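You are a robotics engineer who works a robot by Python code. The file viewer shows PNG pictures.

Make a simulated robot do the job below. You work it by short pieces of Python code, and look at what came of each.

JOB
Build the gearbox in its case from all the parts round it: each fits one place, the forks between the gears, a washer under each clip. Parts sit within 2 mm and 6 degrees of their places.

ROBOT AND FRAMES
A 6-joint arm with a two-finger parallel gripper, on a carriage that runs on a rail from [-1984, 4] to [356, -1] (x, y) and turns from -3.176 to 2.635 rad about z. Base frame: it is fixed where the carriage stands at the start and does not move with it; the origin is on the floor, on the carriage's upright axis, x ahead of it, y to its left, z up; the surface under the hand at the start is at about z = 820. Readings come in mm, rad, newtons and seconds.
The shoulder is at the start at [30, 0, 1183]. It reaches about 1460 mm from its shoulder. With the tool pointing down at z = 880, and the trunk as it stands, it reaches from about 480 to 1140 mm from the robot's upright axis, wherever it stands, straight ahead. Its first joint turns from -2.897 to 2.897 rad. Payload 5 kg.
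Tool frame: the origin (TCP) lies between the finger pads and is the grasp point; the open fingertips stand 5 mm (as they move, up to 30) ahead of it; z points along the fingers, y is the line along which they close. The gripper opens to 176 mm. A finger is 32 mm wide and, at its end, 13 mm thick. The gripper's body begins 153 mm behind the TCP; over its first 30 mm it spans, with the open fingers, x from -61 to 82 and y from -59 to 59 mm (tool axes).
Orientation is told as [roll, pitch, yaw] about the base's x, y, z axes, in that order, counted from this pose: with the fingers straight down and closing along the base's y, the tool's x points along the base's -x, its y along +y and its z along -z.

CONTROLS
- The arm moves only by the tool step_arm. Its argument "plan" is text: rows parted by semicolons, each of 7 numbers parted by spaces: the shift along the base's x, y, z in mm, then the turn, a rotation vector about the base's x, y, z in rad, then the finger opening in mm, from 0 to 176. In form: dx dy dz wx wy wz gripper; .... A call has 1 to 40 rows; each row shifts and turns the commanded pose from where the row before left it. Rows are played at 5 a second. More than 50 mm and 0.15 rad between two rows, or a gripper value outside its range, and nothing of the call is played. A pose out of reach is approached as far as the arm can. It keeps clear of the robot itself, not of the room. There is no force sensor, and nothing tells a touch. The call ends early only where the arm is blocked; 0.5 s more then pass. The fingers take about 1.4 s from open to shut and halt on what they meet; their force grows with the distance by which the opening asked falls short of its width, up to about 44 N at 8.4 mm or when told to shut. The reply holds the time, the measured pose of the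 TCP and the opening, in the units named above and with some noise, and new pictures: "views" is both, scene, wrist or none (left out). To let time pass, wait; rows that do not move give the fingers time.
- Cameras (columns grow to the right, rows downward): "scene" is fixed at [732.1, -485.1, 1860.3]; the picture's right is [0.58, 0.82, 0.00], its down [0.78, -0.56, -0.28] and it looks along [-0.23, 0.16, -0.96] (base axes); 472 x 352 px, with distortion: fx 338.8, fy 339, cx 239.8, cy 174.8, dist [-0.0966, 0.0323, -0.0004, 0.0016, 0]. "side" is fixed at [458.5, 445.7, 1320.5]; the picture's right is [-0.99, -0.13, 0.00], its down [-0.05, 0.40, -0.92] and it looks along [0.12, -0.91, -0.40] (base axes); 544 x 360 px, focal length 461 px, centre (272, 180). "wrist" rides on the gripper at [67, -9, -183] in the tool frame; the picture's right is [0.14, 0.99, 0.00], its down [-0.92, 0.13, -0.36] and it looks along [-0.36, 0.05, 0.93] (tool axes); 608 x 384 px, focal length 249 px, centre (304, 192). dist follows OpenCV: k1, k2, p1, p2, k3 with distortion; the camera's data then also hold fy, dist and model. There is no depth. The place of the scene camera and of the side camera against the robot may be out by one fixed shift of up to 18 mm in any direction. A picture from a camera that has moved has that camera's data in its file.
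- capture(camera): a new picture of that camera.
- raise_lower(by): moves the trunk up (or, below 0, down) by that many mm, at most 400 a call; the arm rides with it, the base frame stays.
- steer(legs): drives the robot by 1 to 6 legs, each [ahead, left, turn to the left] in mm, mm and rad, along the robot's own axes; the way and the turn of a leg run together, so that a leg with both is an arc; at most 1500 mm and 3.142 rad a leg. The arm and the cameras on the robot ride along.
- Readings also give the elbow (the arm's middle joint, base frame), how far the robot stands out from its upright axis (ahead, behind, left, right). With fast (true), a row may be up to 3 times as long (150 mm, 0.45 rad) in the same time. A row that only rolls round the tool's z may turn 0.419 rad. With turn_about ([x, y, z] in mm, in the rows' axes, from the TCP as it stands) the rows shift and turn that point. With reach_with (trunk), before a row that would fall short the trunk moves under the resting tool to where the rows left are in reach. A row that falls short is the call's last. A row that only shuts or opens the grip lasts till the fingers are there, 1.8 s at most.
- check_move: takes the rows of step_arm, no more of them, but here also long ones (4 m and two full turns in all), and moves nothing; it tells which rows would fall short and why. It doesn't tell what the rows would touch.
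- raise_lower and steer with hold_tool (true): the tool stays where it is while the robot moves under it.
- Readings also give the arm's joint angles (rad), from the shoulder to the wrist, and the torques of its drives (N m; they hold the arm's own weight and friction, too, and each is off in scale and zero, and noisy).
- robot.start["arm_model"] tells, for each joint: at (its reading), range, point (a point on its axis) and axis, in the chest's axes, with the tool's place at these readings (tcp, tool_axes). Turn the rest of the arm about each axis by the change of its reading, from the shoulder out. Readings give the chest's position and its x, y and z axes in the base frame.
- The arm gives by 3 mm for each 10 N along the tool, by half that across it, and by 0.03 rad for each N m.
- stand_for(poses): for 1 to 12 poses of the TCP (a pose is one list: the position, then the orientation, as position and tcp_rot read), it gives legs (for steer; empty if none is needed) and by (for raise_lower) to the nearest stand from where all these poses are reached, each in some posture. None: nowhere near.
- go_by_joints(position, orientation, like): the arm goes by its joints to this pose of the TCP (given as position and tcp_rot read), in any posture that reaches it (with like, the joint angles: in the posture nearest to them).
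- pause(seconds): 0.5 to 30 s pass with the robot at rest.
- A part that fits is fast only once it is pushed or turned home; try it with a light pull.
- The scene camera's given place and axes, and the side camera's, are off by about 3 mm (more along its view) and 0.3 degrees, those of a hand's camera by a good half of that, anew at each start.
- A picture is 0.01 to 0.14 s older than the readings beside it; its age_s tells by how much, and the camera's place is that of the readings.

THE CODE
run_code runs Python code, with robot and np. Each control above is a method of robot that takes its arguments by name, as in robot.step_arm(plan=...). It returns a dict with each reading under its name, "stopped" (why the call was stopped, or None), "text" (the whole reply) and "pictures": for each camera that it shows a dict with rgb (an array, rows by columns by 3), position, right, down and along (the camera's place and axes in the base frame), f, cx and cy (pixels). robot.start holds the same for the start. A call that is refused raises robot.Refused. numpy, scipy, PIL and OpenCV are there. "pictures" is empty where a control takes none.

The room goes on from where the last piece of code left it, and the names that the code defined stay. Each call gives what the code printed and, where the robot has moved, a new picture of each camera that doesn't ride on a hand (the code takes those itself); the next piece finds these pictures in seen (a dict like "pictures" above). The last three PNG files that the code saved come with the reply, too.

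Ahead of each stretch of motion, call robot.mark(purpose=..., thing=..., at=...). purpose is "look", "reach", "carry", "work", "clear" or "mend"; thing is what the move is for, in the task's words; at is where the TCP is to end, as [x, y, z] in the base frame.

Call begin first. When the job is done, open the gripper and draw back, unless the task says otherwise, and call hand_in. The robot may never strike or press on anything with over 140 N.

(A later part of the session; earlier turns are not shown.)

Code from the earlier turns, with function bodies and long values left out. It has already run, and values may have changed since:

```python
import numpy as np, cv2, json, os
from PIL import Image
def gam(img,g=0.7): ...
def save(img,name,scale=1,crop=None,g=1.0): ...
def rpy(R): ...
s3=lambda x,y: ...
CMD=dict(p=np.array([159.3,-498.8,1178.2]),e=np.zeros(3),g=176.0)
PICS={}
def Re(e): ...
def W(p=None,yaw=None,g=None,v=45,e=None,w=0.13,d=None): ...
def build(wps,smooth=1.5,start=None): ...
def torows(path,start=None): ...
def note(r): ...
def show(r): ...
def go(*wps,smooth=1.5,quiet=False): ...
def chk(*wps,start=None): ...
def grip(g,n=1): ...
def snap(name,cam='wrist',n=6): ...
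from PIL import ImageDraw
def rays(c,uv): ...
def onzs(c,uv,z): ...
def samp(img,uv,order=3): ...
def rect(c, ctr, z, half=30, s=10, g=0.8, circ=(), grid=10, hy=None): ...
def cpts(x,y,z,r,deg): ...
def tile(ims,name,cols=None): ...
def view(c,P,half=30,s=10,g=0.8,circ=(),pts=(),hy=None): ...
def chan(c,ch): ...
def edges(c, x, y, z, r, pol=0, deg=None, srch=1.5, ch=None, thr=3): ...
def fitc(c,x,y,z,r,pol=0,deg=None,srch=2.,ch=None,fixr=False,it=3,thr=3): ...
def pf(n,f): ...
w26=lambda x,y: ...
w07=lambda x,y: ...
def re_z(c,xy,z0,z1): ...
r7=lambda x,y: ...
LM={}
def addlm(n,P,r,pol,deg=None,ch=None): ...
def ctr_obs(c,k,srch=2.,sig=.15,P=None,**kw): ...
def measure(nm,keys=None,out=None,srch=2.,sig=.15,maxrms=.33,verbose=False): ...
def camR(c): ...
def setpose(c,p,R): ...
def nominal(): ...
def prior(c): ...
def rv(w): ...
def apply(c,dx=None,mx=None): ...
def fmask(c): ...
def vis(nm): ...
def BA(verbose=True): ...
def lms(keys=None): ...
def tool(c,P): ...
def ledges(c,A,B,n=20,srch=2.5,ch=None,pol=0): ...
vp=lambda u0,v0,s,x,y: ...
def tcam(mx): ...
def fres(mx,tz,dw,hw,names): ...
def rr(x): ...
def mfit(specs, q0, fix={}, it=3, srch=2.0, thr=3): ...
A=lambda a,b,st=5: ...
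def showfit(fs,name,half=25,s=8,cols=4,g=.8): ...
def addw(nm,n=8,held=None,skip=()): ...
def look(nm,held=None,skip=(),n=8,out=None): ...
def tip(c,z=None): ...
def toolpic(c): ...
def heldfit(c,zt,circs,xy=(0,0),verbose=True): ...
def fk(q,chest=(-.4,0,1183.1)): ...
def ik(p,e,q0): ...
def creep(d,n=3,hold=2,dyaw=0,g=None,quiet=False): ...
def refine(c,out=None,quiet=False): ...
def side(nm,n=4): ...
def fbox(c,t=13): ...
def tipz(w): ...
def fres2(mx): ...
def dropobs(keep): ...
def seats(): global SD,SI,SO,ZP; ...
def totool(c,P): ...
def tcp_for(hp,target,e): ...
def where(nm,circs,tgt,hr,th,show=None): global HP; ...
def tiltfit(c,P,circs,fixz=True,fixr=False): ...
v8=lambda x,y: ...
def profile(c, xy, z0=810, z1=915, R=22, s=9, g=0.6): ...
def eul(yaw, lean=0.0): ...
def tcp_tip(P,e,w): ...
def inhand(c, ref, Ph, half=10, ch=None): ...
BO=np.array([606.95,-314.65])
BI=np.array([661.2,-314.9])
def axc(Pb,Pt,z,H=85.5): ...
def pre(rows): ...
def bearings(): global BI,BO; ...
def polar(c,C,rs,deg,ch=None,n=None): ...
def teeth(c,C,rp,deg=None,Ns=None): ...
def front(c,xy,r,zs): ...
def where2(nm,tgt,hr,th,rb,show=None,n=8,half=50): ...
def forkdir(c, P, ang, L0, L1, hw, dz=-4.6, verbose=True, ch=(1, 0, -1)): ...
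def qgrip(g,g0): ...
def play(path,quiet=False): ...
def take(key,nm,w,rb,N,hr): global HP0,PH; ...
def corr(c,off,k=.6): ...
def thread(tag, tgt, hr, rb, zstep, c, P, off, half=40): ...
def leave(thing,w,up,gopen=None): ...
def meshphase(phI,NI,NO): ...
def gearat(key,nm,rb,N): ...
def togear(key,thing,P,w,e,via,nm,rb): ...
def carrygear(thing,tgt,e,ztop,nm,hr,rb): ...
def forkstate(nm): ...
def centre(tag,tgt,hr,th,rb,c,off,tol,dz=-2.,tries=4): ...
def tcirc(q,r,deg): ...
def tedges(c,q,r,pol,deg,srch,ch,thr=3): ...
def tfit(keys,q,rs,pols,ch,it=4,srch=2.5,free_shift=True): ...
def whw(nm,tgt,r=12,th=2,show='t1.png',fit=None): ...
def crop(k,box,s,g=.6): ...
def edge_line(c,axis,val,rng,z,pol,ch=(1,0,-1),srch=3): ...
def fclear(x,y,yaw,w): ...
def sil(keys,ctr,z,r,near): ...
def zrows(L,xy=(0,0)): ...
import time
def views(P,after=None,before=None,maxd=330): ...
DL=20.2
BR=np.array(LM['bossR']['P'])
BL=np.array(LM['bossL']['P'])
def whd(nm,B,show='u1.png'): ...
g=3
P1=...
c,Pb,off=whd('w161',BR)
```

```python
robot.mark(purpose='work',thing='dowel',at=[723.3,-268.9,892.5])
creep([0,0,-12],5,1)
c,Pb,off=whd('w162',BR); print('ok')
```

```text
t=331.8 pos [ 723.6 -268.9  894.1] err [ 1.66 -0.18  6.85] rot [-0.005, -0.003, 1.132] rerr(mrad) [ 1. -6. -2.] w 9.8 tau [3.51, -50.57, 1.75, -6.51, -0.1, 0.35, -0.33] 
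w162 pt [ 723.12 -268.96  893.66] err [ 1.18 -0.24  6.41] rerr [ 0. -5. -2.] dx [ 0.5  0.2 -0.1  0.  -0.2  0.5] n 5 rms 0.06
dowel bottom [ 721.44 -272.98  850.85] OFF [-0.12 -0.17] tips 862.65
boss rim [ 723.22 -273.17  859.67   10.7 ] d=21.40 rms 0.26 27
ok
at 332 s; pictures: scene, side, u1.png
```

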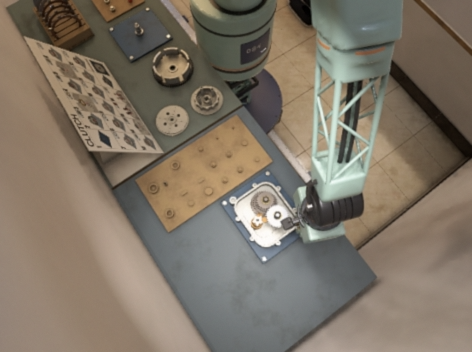

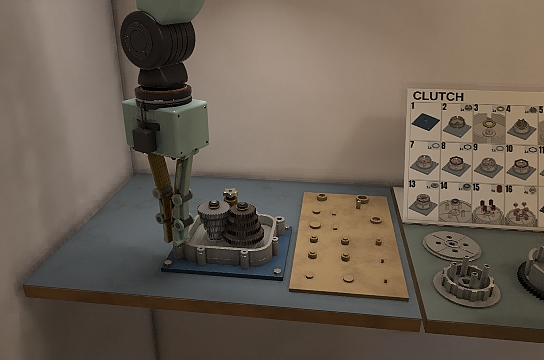

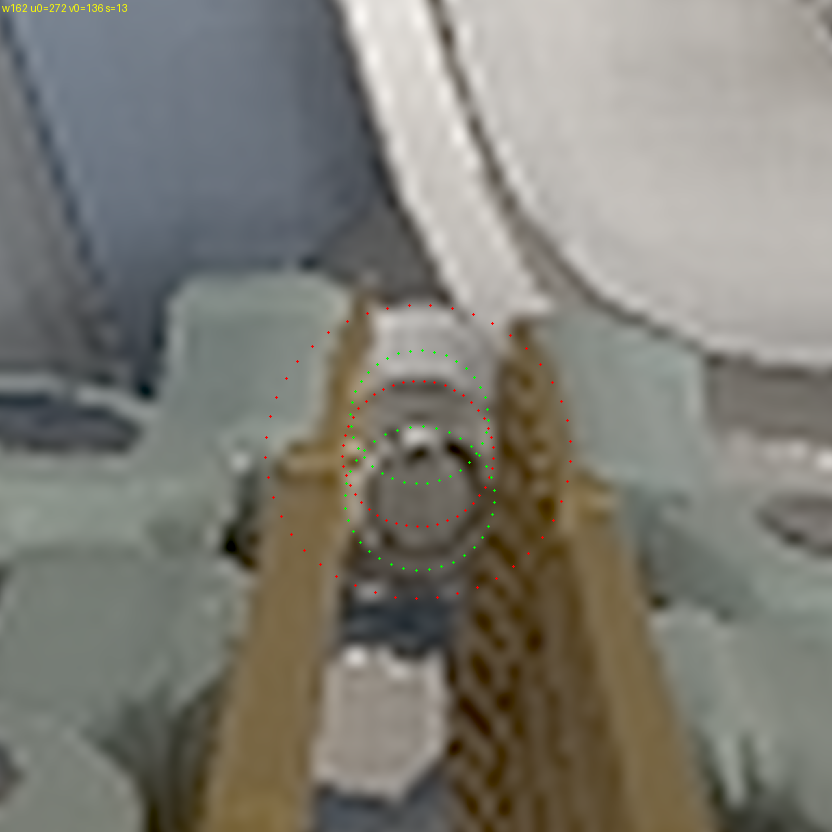

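```python
for nm,B in (('L',BL),('R',BR)):
    vs=[v for v in views(B,maxd=300,before='w158') if 15<v[2]<34]
    print(nm,vs[::3])
    ims=[]
    for v in vs[::max(1,len(vs)//5)][:5]:
        ims.append(rect(PICS[v[0]],B,859.65,13,14,g=.8,grid=0,circ=[(B[0],B[1],850.85,5.3)])); ImageDraw.Draw(ims[-1]).text((2,2),str(v),fill=(255,255,0))
    tile(ims,'u%s.png'%nm)
time.sleep(.3); print('ok')
```

```text
L [('w7', 216, 17, 94), ('w10', 211, 16, 95), ('w13', 215, 16, 96), ('w16', 214, 28, 160), ('w19', 222, 24, 59), ('w37', 282, 30, 52), ('w44', 241, 22, 91), ('w51', 263, 18, 52), ('w62a', 267, 20, 92), ('w70a', 280, 17, 92), ('w76', 297, 28, 36), ('w86b', 290, 17, 104), ('w101', 300, 22, 88)]
R [('w17', 252, 33, -166), ('w24', 278, 29, 156), ('w30', 259, 20, 143), ('w33', 245, 21, 142), ('w38', 258, 20, 178), ('w51', 284, 28, -160), ('w58a', 293, 32, -144), ('w59', 188, 16, 68), ('w66d', 286, 29, -144)]
ok
at 332 s; pictures: uL.png, uR.png
```

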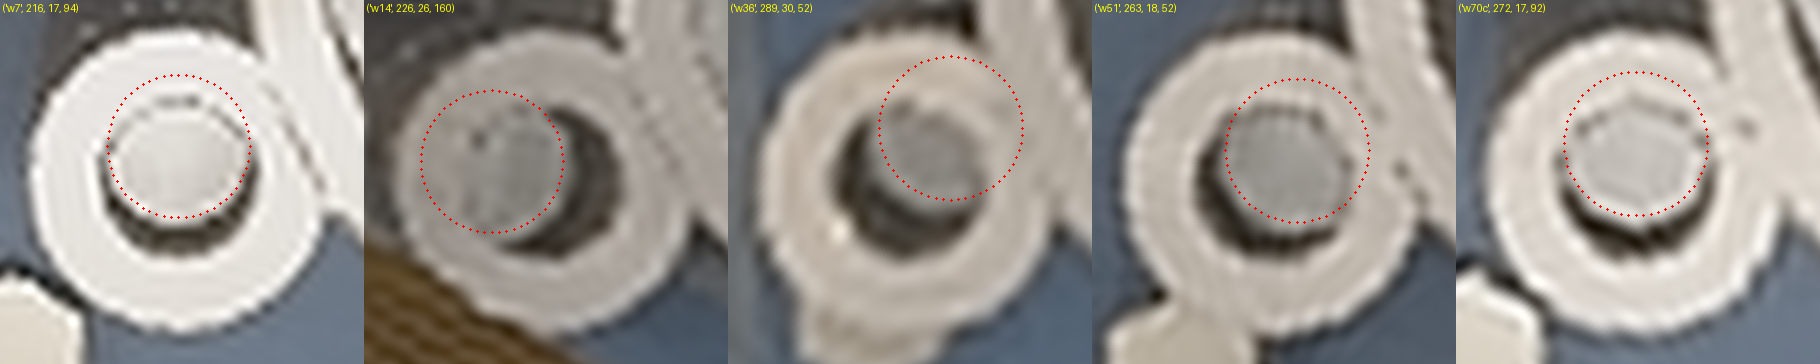

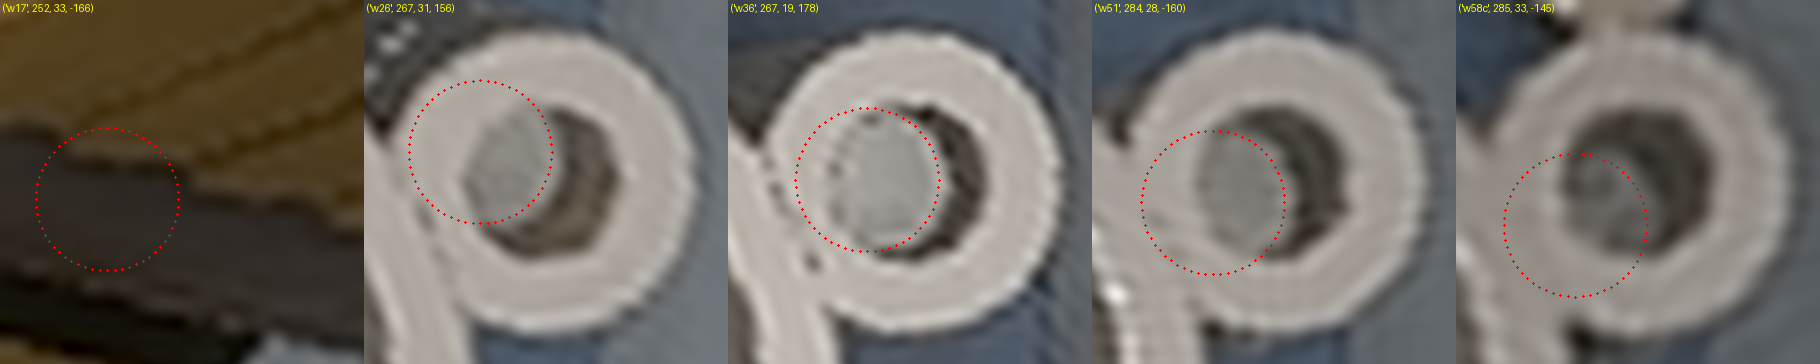

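```python
CMDz=CMD['p'][2]
robot.mark(purpose='clear',thing='dowel',at=[722.5,-268.7,925.0])
P1=zrows([(890.5,3),(893.5,3),(893.8,11.5),(894.3,24)],(.4,0))
st=dict(p=P1[-1,:3].copy(),e=P1[-1,3:6].copy(),g=24.)
play(np.r_[P1,build([W(d=[0,0,28],v=14)],.8,st)],True)
c=look('w163')
D2=np.array([378.16,-521.05,843.8]); e=eul(np.radians(90),0); HPD=np.array([2.,0,22.8])
Pg=tcp_for(HPD,D2,e); P=Pg+[0,0,20]
wps=[W(p=[722,-272,962],v=30),W(p=[690,-300,976],yaw=np.radians(70),v=40),W(p=[520,-420,974],yaw=np.radians(84),v=48),W(p=[P[0]+20,P[1]+14,935],e=e,v=45),W(p=P+[0,0,12],v=25),W(p=P,v=12)]
t=chk(*wps,W(p=Pg)); print(t); assert 'every row is in reach' in t
robot.mark(purpose='reach',thing='dowel',at=list(np.round(Pg,1)))
go(*wps)
c2=look('w164')
f=fitc(c2,*D2,4.1,'r',srch=3); pf('dow2',f); print(totool(c2,f['c'][:3]),'want',HPD)
tile([view(c,[*BR[:2],866],30,13,g=.6,circ=[(*BR[:2],871,4.1)]),view(c2,D2,30,13,circ=[f['c']],pts=[fbox(c2)])],'u1.png'); time.sleep(.3); print('ok')
```

```text
w163 pt [ 723.16 -268.7   922.65] err [0.83 0.02 0.35] rerr [-3. -1. -2.] dx [ 0.3  0.7 -0.3  0.6 -0.5  0.6] n 6 rms 0.09
every row is in reach
t=337.3 pos [ 376.9 -520.3  886. ] err [-1.26 -1.25 -0.6 ] rot [0.0, -0.003, 1.57] rerr(mrad) [ 3. -0. -1.] w 23.6 tau [-0.85, -53.33, 0.39, -8.02, 0.31, -0.33, -0.01] 
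w164 pt [ 376.78 -520.32  886.3 ] err [-1.38 -1.27 -0.3 ] rerr [ 3.  1. -0.] dx [-0.1  1.   0.1  0.6  0.   0.1] n 2 rms 0.02
dow2 [ 378.35 -521.46  843.8     4.17] d=8.34 rms 0.51 64
[ 1.28 -1.63 42.5 ] want [ 2.   0.  22.8]
ok
at 337 s; pictures: scene, side, u1.png
```

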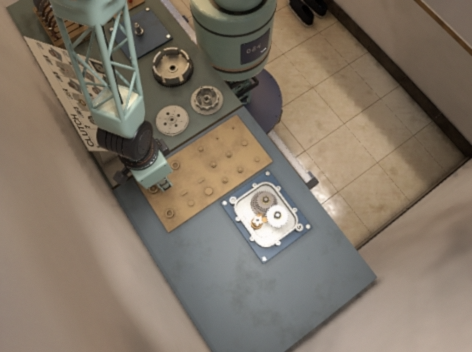

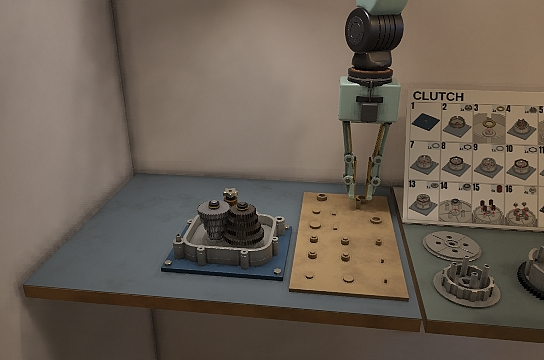

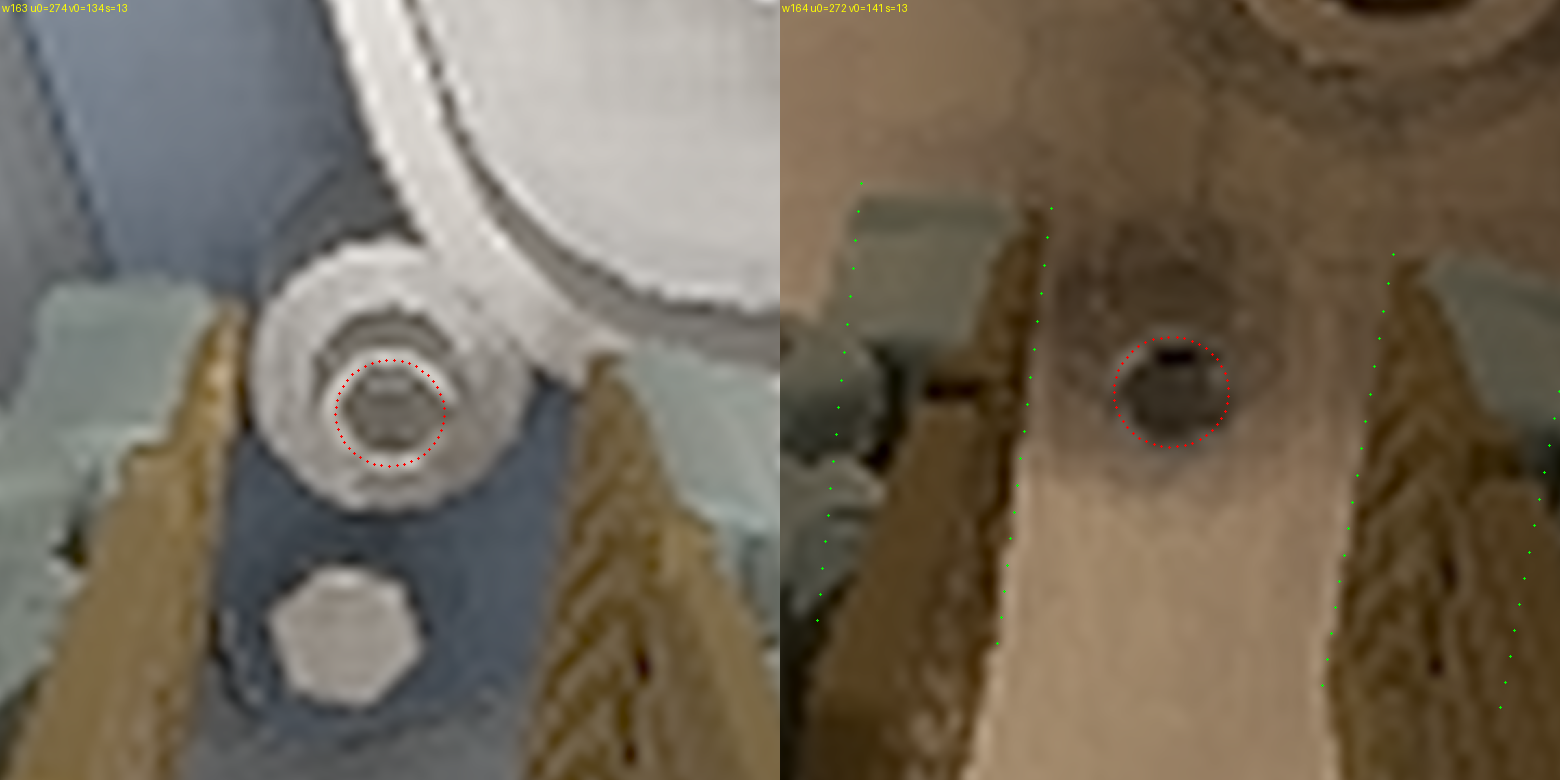

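```python
LM['dow2']['alive']=False
D2=np.array([378.25,-521.2,843.8])
tgt=tcp_for(HPD,D2,e)-.3*c2['err']; dl=tgt-CMD['p']; print(dl)
P1,st=pre([(dl*.25,24),(dl*.65,17),(dl,17),(dl,17)])
play(P1)
c=look('w165'); f=fitc(c,*D2,3.3,1,srch=2); pf('dow2 bore',f); print(totool(c,f['c'][:3]),totool(c,D2),'want',HPD)
view(c,D2,30,13,g=.6,circ=[f['c'],(*D2,5)],pts=[fbox(c)]).save('u1.png'); time.sleep(.3); print('ok')
```

```text
[  0.51   0.23 -19.91]
t=338.6 pos [ 379.4 -520.2  865.9] err [ 0.73 -1.38 -0.79] rot [-0.004, 0.001, 1.57] rerr(mrad) [-1. -4. -1.] w 16.5 tau [-0.34, -53.62, 2.25, -7.87, 0.52, -0.22, -0.06] 
w165 pt [ 378.18 -520.46  866.81] err [-0.48 -1.65  0.12] rerr [-1. -3. -1.] dx [-0.5  0.6 -0.1  0.2  0.3  0.3] n 1 rms 0.02
dow2 bore [ 378.15 -521.05  843.8     3.68] d=7.35 rms 0.48 62
[ 0.58  0.11 23.01] [ 0.72  0.01 23.01] want [ 2.   0.  22.8]
ok
at 339 s; pictures: scene, side, u1.png
```

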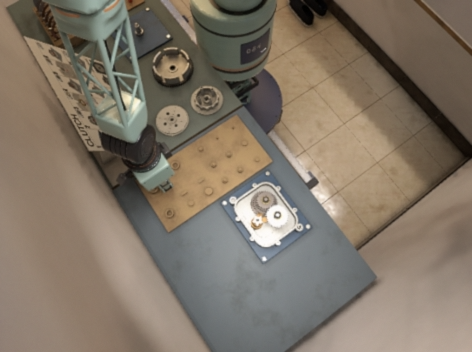

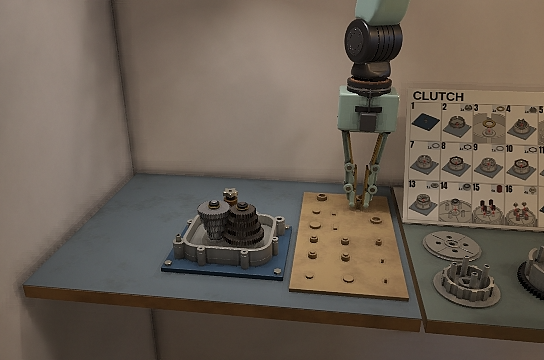

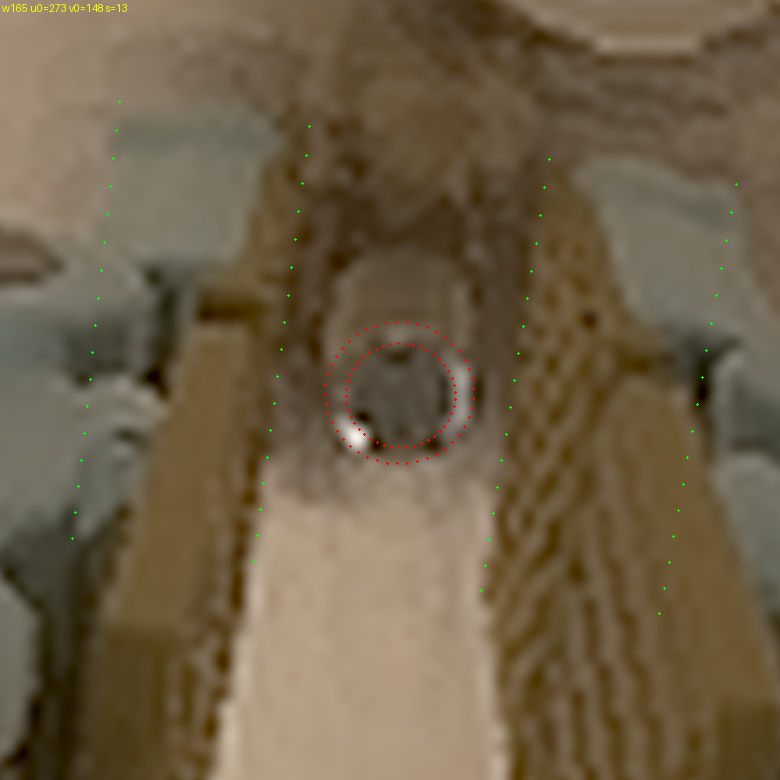

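```python
P1,st=pre([([0,0,0],12.5),([0,0,0],3),([0,0,0],3)])
play(P1)
c=look('w166'); assert 9.4<c['w']<10.3
f=fitc(c,*D2,3.4,1,srch=1.5); pf('dow2 bore',f); h1=totool(c,f['c'][:3]); h2=totool(c,D2); print(h1,h2)
a=view(c,D2,24,16,g=.6,circ=[(*D2,5)],pts=[fbox(c)])
HP0=np.array([(h1[0]+h2[0])/2,0,h2[2]])
Pt=tcp_for(HP0,[BL[0],BL[1],859.65+DL+8],e)
robot.mark(purpose='carry',thing='dowel',at=list(np.round(tcp_for(HP0,[BL[0],BL[1],871],e),1)))
wps=[W(d=[0,0,6],v=6),W(d=[3,3,22],v=22),W(p=[430,-478,922],v=40),W(p=Pt+[-12,-10,14],v=40),W(p=Pt+[0,0,6],v=15),W(p=Pt,v=8)]
t=chk(*wps); print(t); assert 'every row is in reach' in t
go(*wps)
LM['bossL']['alive']=False
c,Pb,off=whd('w167',BL); a.save('u2.png'); time.sleep(.3); print('ok')
```

```text
t=339.6 pos [ 379.3 -520.2  865.9] err [ 0.63 -1.38 -0.79] rot [-0.004, 0.001, 1.57] rerr(mrad) [-1. -4. -1.] w 10.2 tau [0.42, -54.32, 0.27, -9.3, 0.35, -0.32, 0.01] 
w166 pt [ 378.06 -520.46  866.8 ] err [-0.61 -1.64  0.11] rerr [-1. -3. -1.] dx [-0.6  0.6 -0.1  0.2  0.3  0.3] n 1 rms 0.02
dow2 bore [ 378.23 -520.92  843.8     4.48] d=8.95 rms 0.43 52
[ 0.45 -0.09 23.  ] [ 0.73 -0.11 23.  ]
every row is in reach
t=342.1 pos [ 545.7 -381.4  910.2] err [ 0.65  0.47 -0.65] rot [0.001, -0.003, 1.569] rerr(mrad) [ 3.  1. -2.] w 10.2 tau [0.37, -54.13, 2.06, -10.64, 0.22, -0.31, 0.07] 
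w167 pt [ 543.82 -382.24  909.61] err [-1.22 -0.37 -1.24] rerr [ 2.  2. -1.] dx [-1.1  0.1 -0.1 -0.7  0.8 -0. ] n 7 rms 0.06
dowel bottom [ 543.72 -382.75  866.41] OFF [-1.33 -0.29] tips 878.55
boss rim [ 545.18 -382.02  859.65   10.7 ] d=21.40 rms 0.71 22
ok
at 342 s; pictures: scene, side, u1.png, u2.png
```

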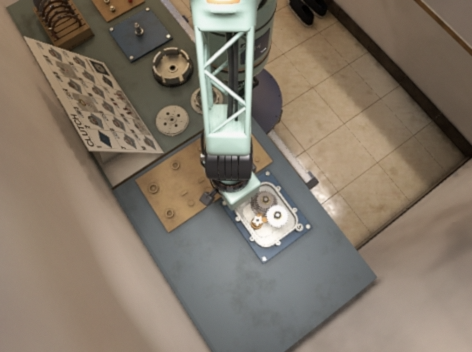

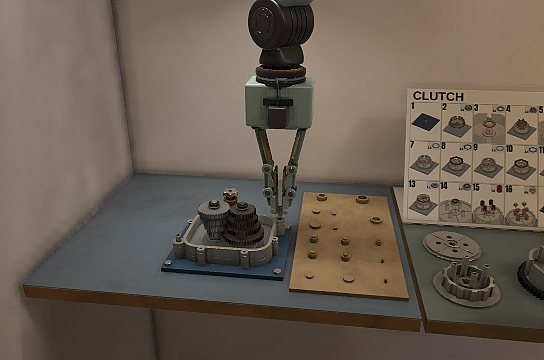

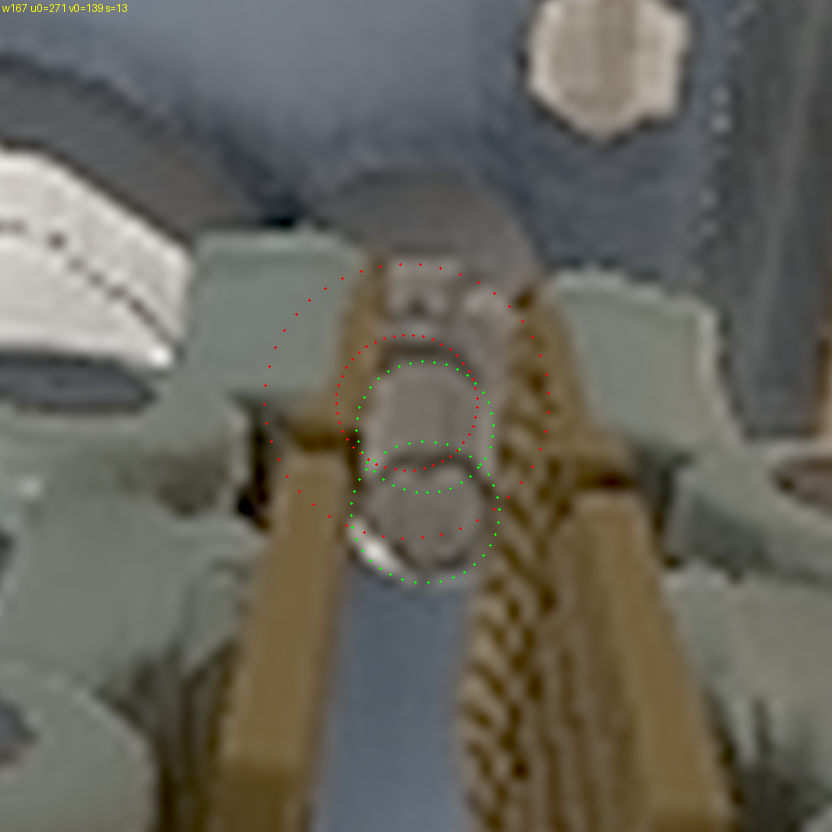

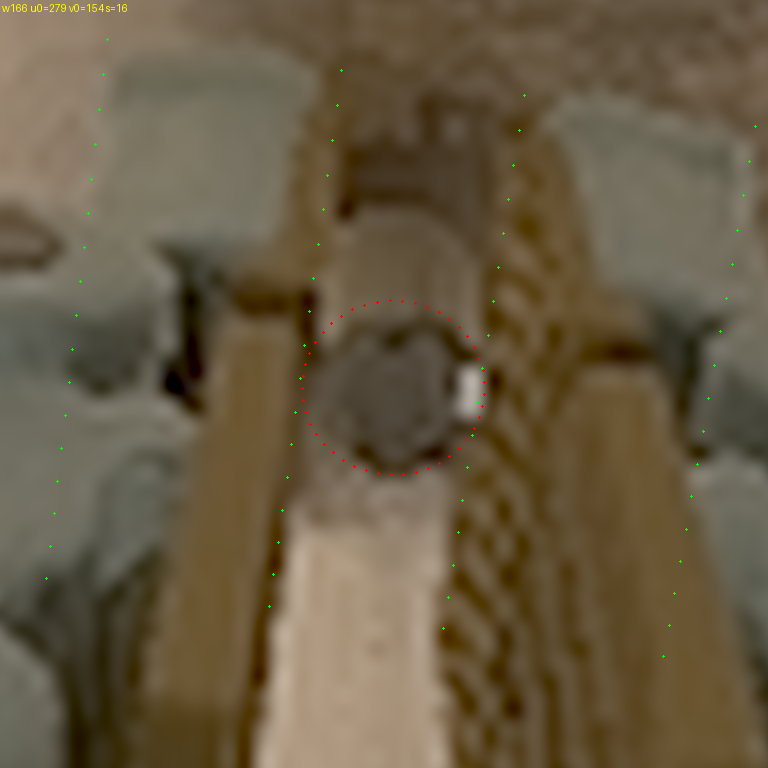

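```python
creep([.7,.4,-5],3,1)
c,Pb,off=whd('w168',BL); print('ok')
```

```text
t=343.0 pos [ 545.4 -381.3  906.3] err [-0.35  0.17  0.45] rot [0.001, -0.003, 1.569] rerr(mrad) [ 3.  1. -2.] w 10.2 tau [1.28, -54.57, 1.39, -10.57, 0.38, -0.44, -0.01] 
w168 pt [ 544.68 -382.37  905.89] err [-1.07 -0.9   0.04] rerr [ 3.  2. -2.] dx [-0.5 -0.3 -0.2 -0.2  0.5 -0.2] n 7 rms 0.05
dowel bottom [ 544.59 -382.84  862.69] OFF [-0.46 -0.38] tips 874.83
boss rim [ 545.28 -382.89  859.65   10.7 ] d=21.40 rms 0.51 27
ok
at 343 s; pictures: scene, side, u1.png
```

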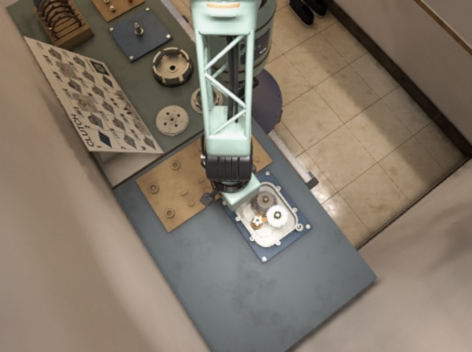

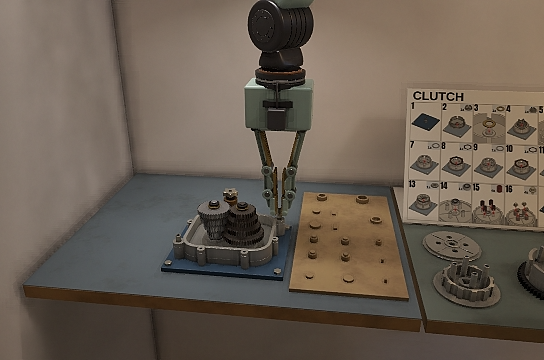

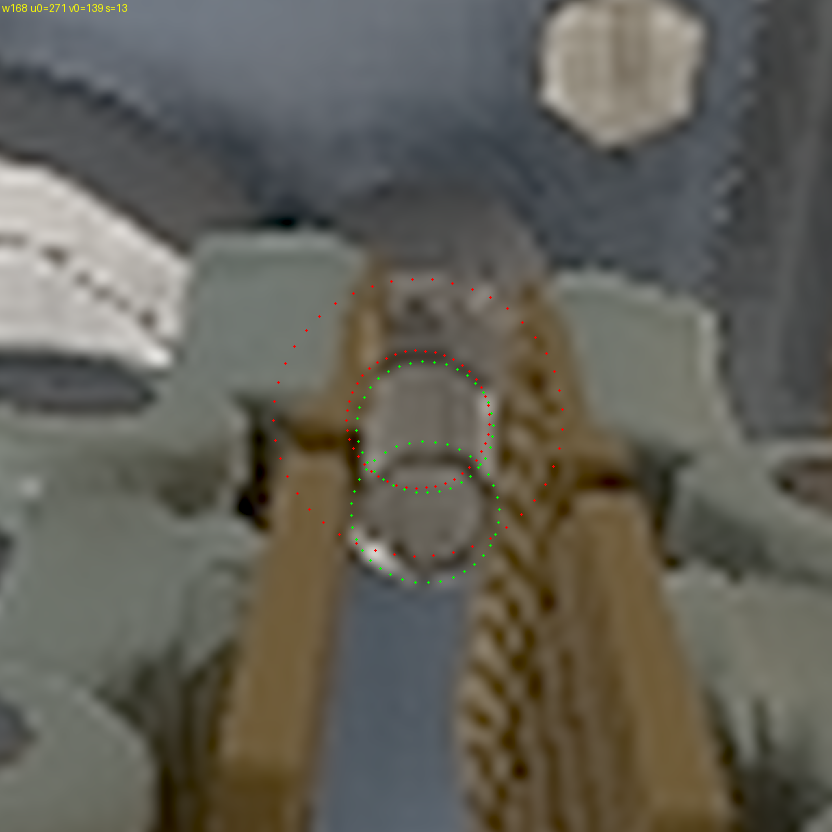

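```python
g=3
P1,st=pre([([.3,.35,-1],g),([.35,.4,-2.2],g),([.35,.4,-3.4],g),([.35,.4,-4.6],g),([.35,.4,-6],g),([.35,.4,-6],g)])
play(P1)
c,Pb,off=whd('w169',BL)
if Pb[2]<857.8 and c['err'][2]<1.5:
    robot.mark(purpose='work',thing='dowel',at=[545.1,-381.9,894.0])
    creep([0,0,887.8-CMD['p'][2]],5,1)
    c,Pb,off=whd('w170',BL)
print('ok')
```

```text
t=344.4 pos [ 546.1 -381.1  899.7] err [ 0.   -0.03 -0.15] rot [0.003, -0.003, 1.569] rerr(mrad) [ 3.  3. -2.] w 10.2 tau [-0.68, -55.47, 2.78, -10.87, 0.41, -0.46, 0.03] 
w169 pt [ 545.32 -381.99  899.42] err [-0.78 -0.92 -0.43] rerr [ 1.  3. -2.] dx [-0.3 -0.1 -0.3 -0.5  0.5 -0.1] n 7 rms 0.05
dowel bottom [ 545.19 -382.51  856.22] OFF [ 0.14 -0.06] tips 868.36
boss rim [ 544.42 -382.56  859.65   10.7 ] d=21.40 rms 0.57 26
t=345.8 pos [ 546.8 -382.6  893.3] err [ 0.7  -1.53  5.5 ] rot [0.003, -0.007, 1.569] rerr(mrad) [ 7.  3. -2.] w 10.2 tau [-2.19, -45.56, 3.21, -11.22, 0.28, -2.76, 0.17] 
w170 pt [ 545.4  -382.21  894.16] err [-0.7  -1.14  6.36] rerr [ 6.  3. -2.] dx [-0.6  1.  -0.1 -0.5 -0.3  0.8] n 7 rms 0.05
dowel bottom [ 545.26 -382.54  850.96] OFF [ 0.21 -0.09] tips 863.11
boss rim [ 544.9  -382.94  859.65   10.7 ] d=21.40 rms 0.55 25
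ok
at 346 s; pictures: scene, side, u1.png
```

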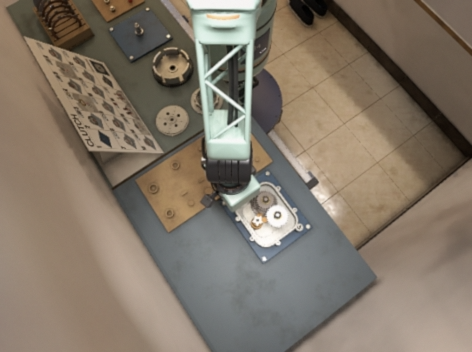

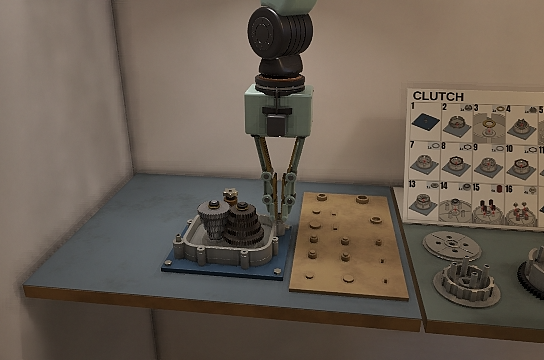

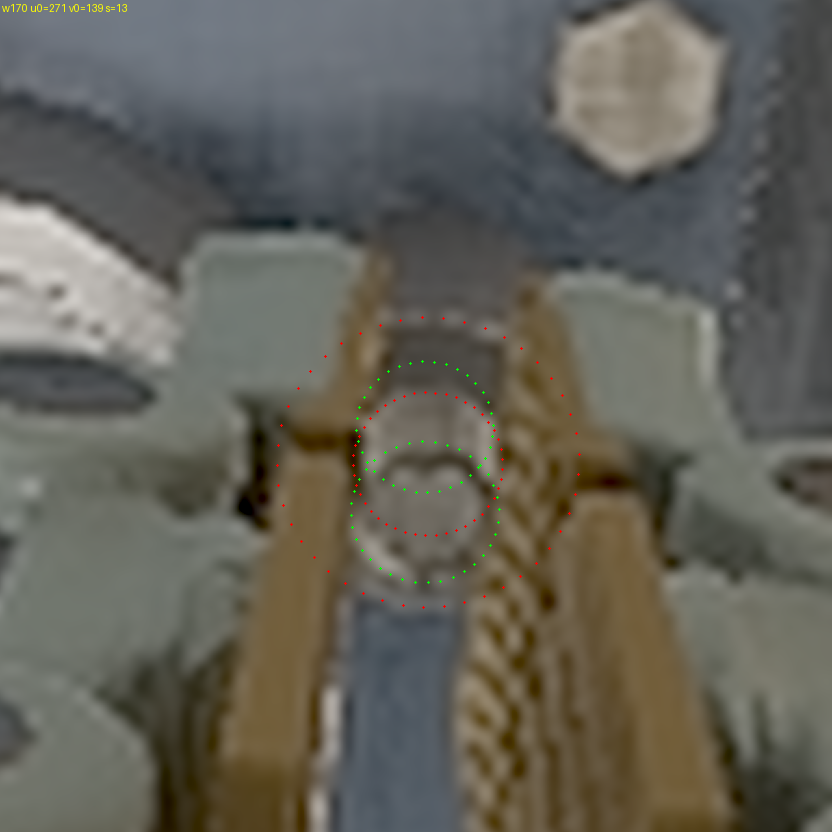

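```python
robot.mark(purpose='clear',thing='dowel',at=[535.0,-335.0,1010.0])
P1=zrows([(891,3),(894,3),(894.3,12),(894.8,24)],(-.4,-.4))
st=dict(p=P1[-1,:3].copy(),e=P1[-1,3:6].copy(),g=24.)
play(np.r_[P1,build([W(d=[0,0,25],v=14),W(p=[538,-365,975],g=50,v=35),W(p=[535,-335,1010],g=80,v=35)],1.2,st)])
c=look('w171',n=16); d=side('d171',24); s=snap('s171','scene',16)
save(c['rgbf'],'u1.png',2.5)
view(d,[635,-325,875],72,9,g=.6,hy=52).save('u2.png')
view(c,[640,-325,890],100,6.5,g=.7,hy=85).save('u3.png'); time.sleep(.3); print('ok')
```

```text
t=348.5 pos [ 536.1 -338.7 1010.3] err [ 1.1 -3.7  0.3] rot [-0.001, 0.007, 1.568] rerr(mrad) [-7. -1. -3.] w 80.5 tau [-0.32, -47.05, 1.69, -12.06, 0.38, -0.33, 0.27] 
w171 pt [ 535.95 -338.51 1011.1 ] err [ 0.95 -3.51  1.1 ] rerr [-5. -1. -2.] dx [0.  0.9 0.9 0.6 0.3 0.8] n 8 rms 0.08
ok
at 348 s; pictures: scene, side, u1.png, u2.png, u3.png
```

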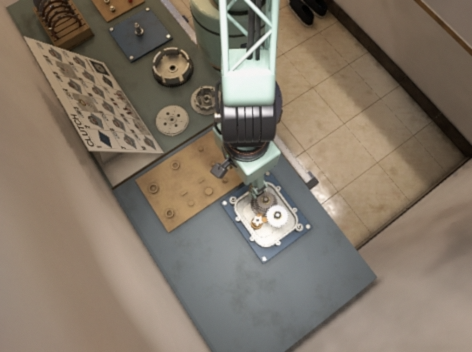

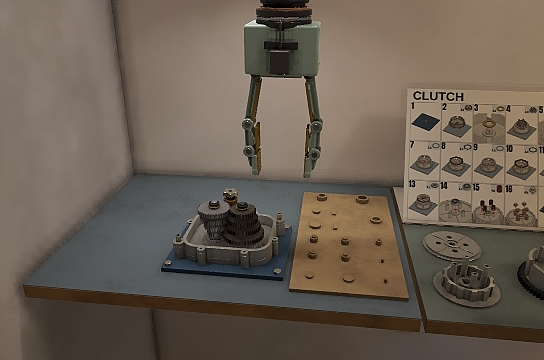

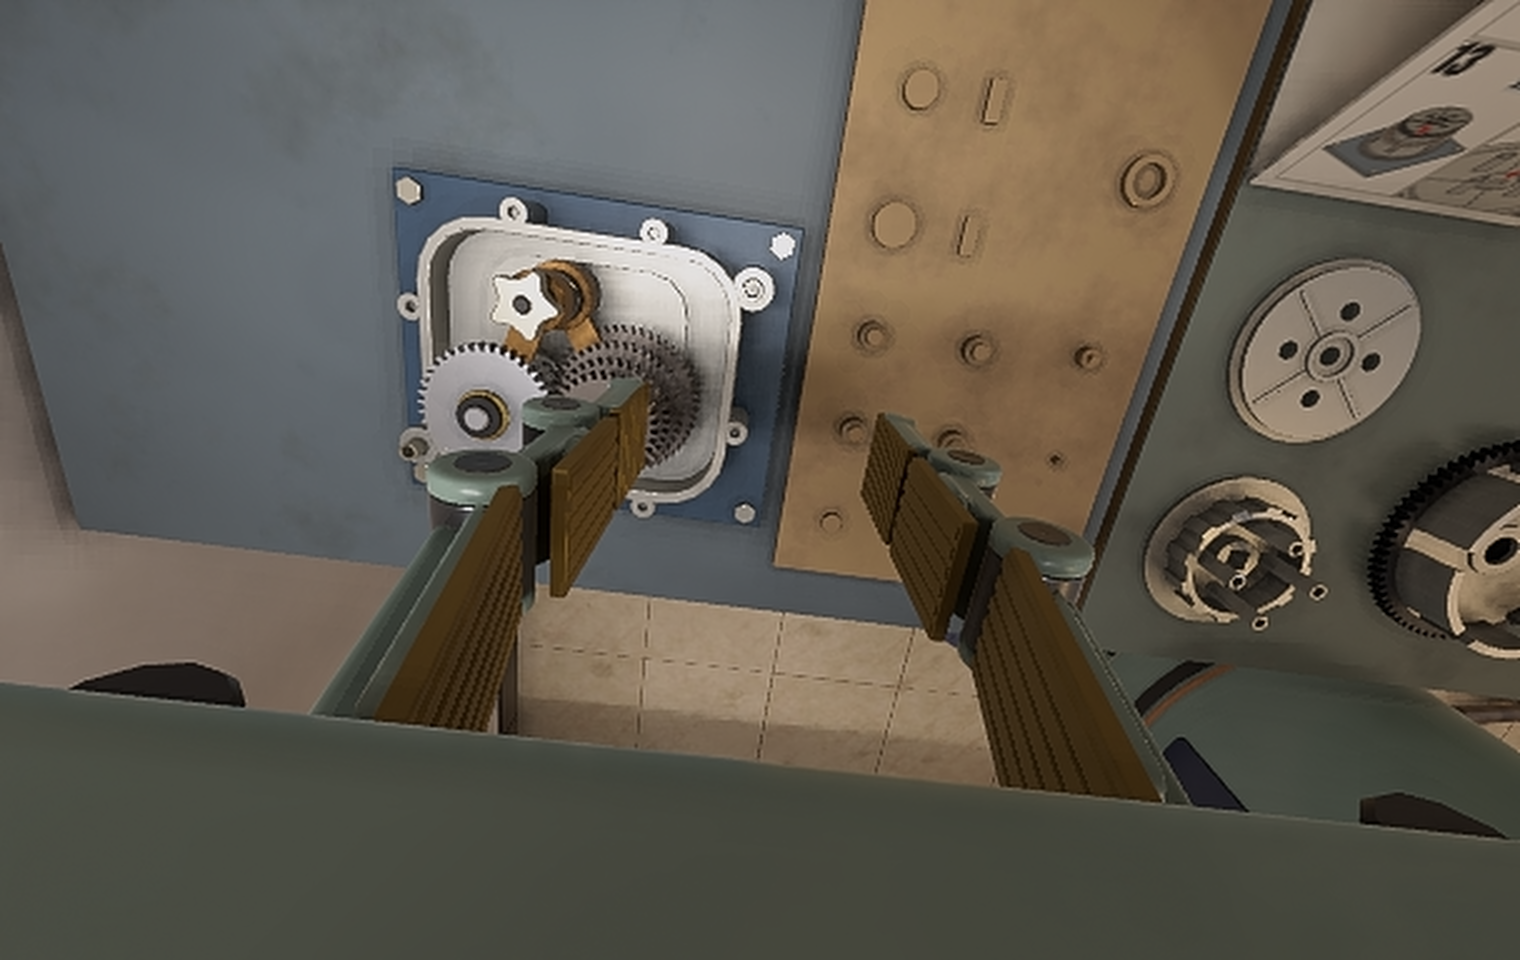

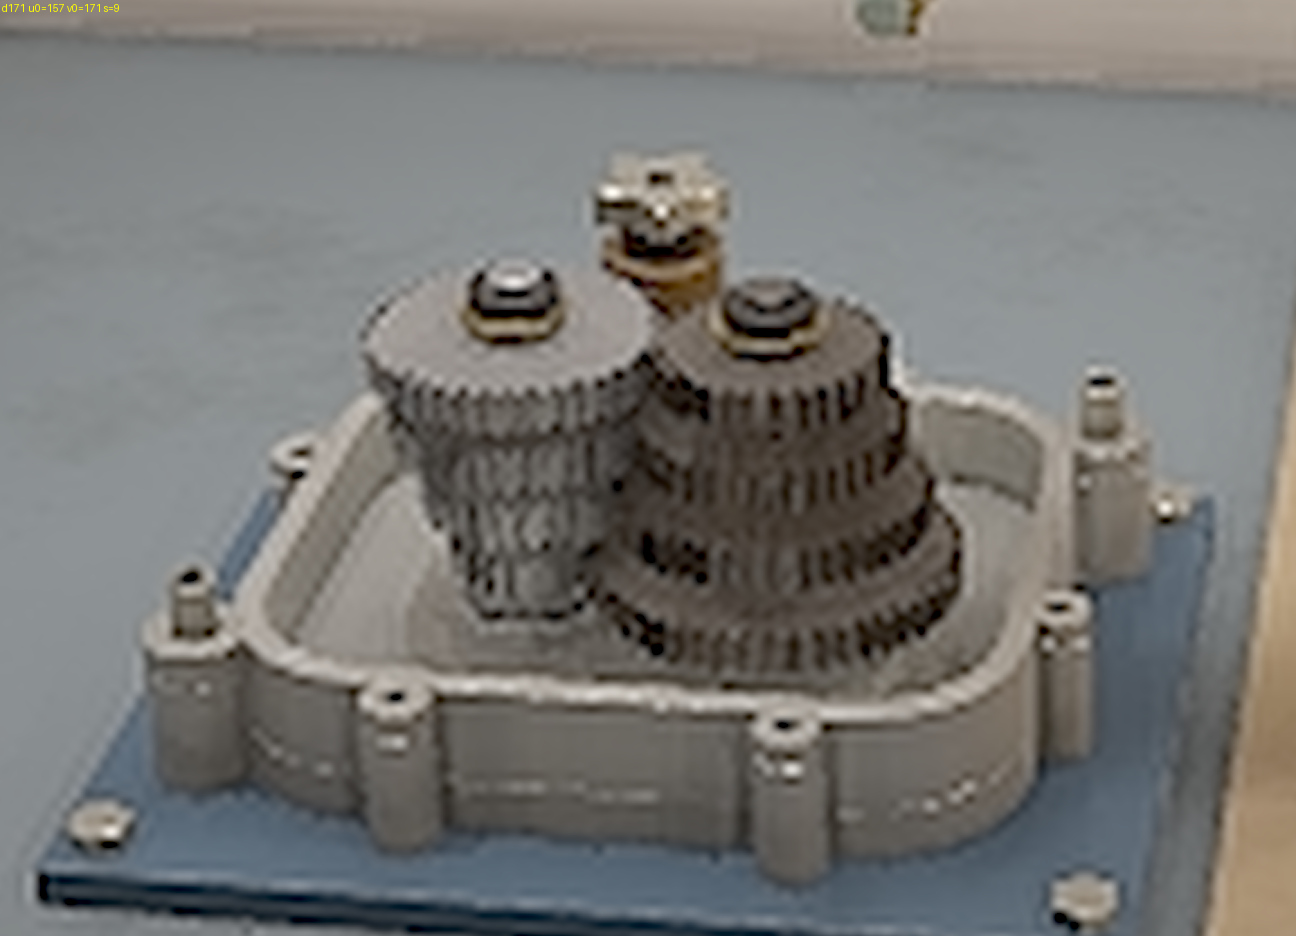

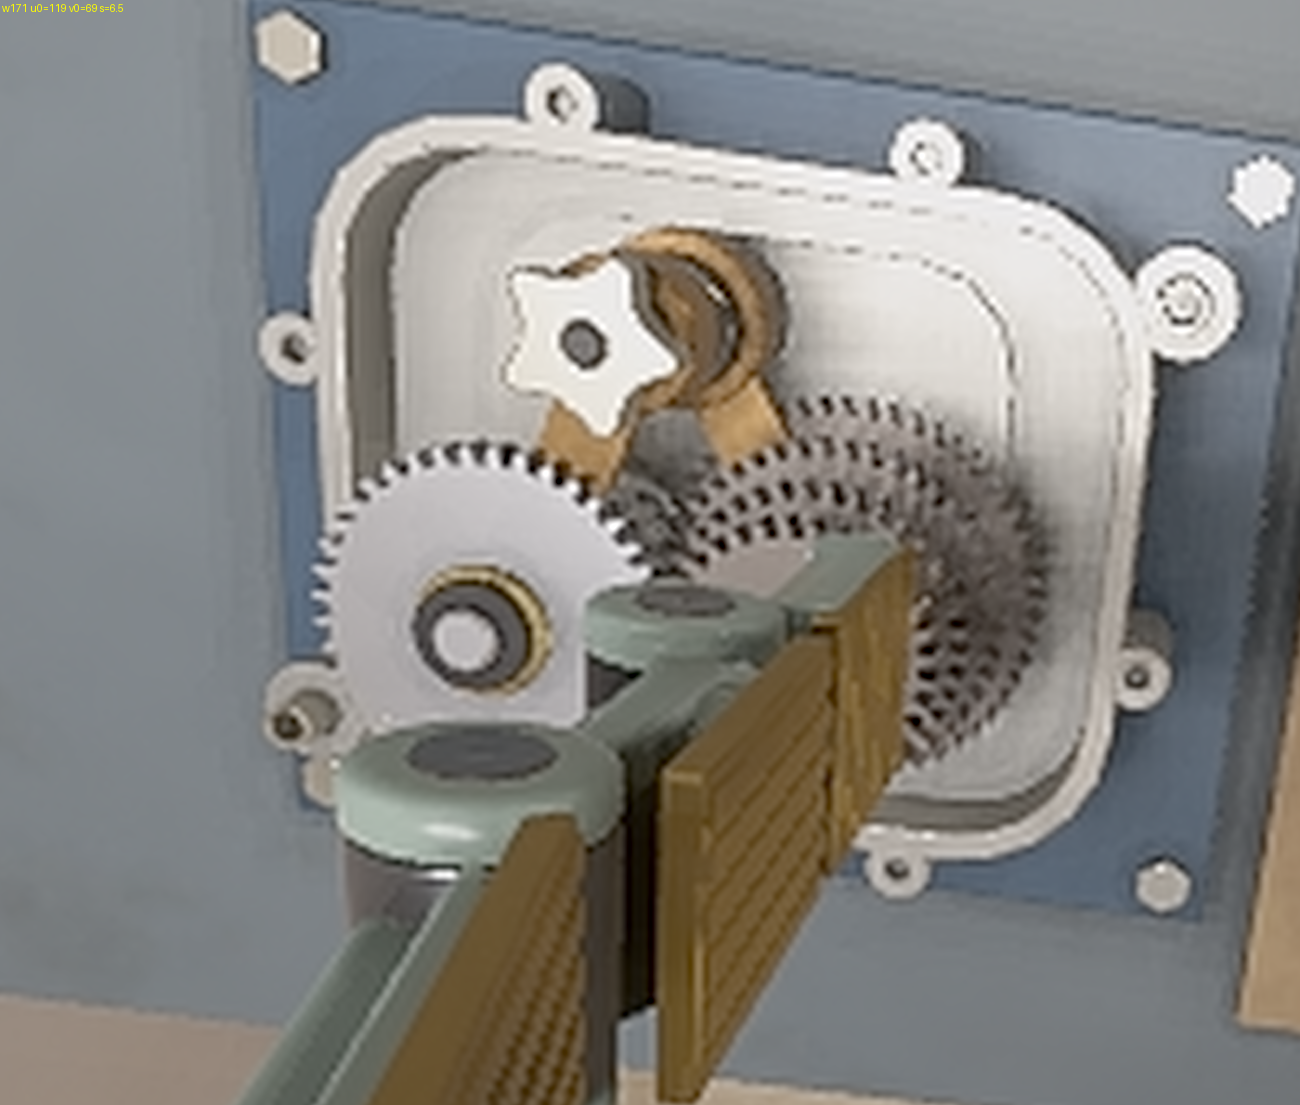

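```python
c=PICS['w171']
for nm,B,ks in (('dowel R',BR,['w163','w171']),('dowel L',BL,['w171'])):
    for k in ks:
        f=fitc(PICS[k],B[0],B[1],871.1,4.1,'r',srch=1.3,fixr=True); print(nm,k,'top off',np.round(f['c'][:2]-B[:2],2),'rms %.2f'%f['rms'])
PINc=np.array([641.15,-367.35])
def arm(B,z,w=6):
    u=(np.array(B[:2])-PINc); u/=np.linalg.norm(u); v=np.array([-u[1],u[0]])
    return np.array([np.r_[PINc+u*t+v*s,z] for s in (-w,0,w) for t in np.arange(15,36,1.5)])
ims=[]
for k in ['w171','w93','w154','w163']:
    ims.append(rect(PICS[k],[628,-348],872,32,7,g=.7,grid=0)); ims.append(rect(PICS[k],[648,-350],904,32,7,g=.7,grid=0))
    for im,ctr,B in ((ims[-2],[628,-348],BO),(ims[-1],[648,-350],BI)):
        D=ImageDraw.Draw(im); D.text((2,2),k,fill=(255,255,0))
        for p in arm(B,0): u,v=(p[0]-ctr[0]+32)*7,(ctr[1]+32-p[1])*7; D.ellipse([u-1,v-1,u+1,v+1],fill=(0,255,0))
tile(ims,'u1.png',4)
s0=robot.start['pictures']['scene']['rgb']; s1=PICS['s171']['rgbf']
tile([Image.fromarray(gam(cv2.resize(np.asarray(x,np.float32),None,fx=2,fy=2,interpolation=cv2.INTER_LANCZOS4),.8)) for x in (s0,s1)],'u2.png')
d0=robot.start['pictures']['side']['rgb']; d1=PICS['d171']['rgbf']
tile([Image.fromarray(gam(cv2.resize(np.asarray(x,np.float32)[150:],None,fx=2.5,fy=2.5,interpolation=cv2.INTER_LANCZOS4),.7)) for x in (d0,d1)],'u3.png',1)
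time.sleep(.3); print('ok')
```

```text
dowel R w163 top off [-0.09 -0.33] rms 0.21
dowel R w171 top off [ 0.08 -0.32] rms 0.27
dowel L w171 top off [ 0.17 -0.36] rms 0.26
ok
at 348 s; pictures: u1.png, u2.png, u3.png
```

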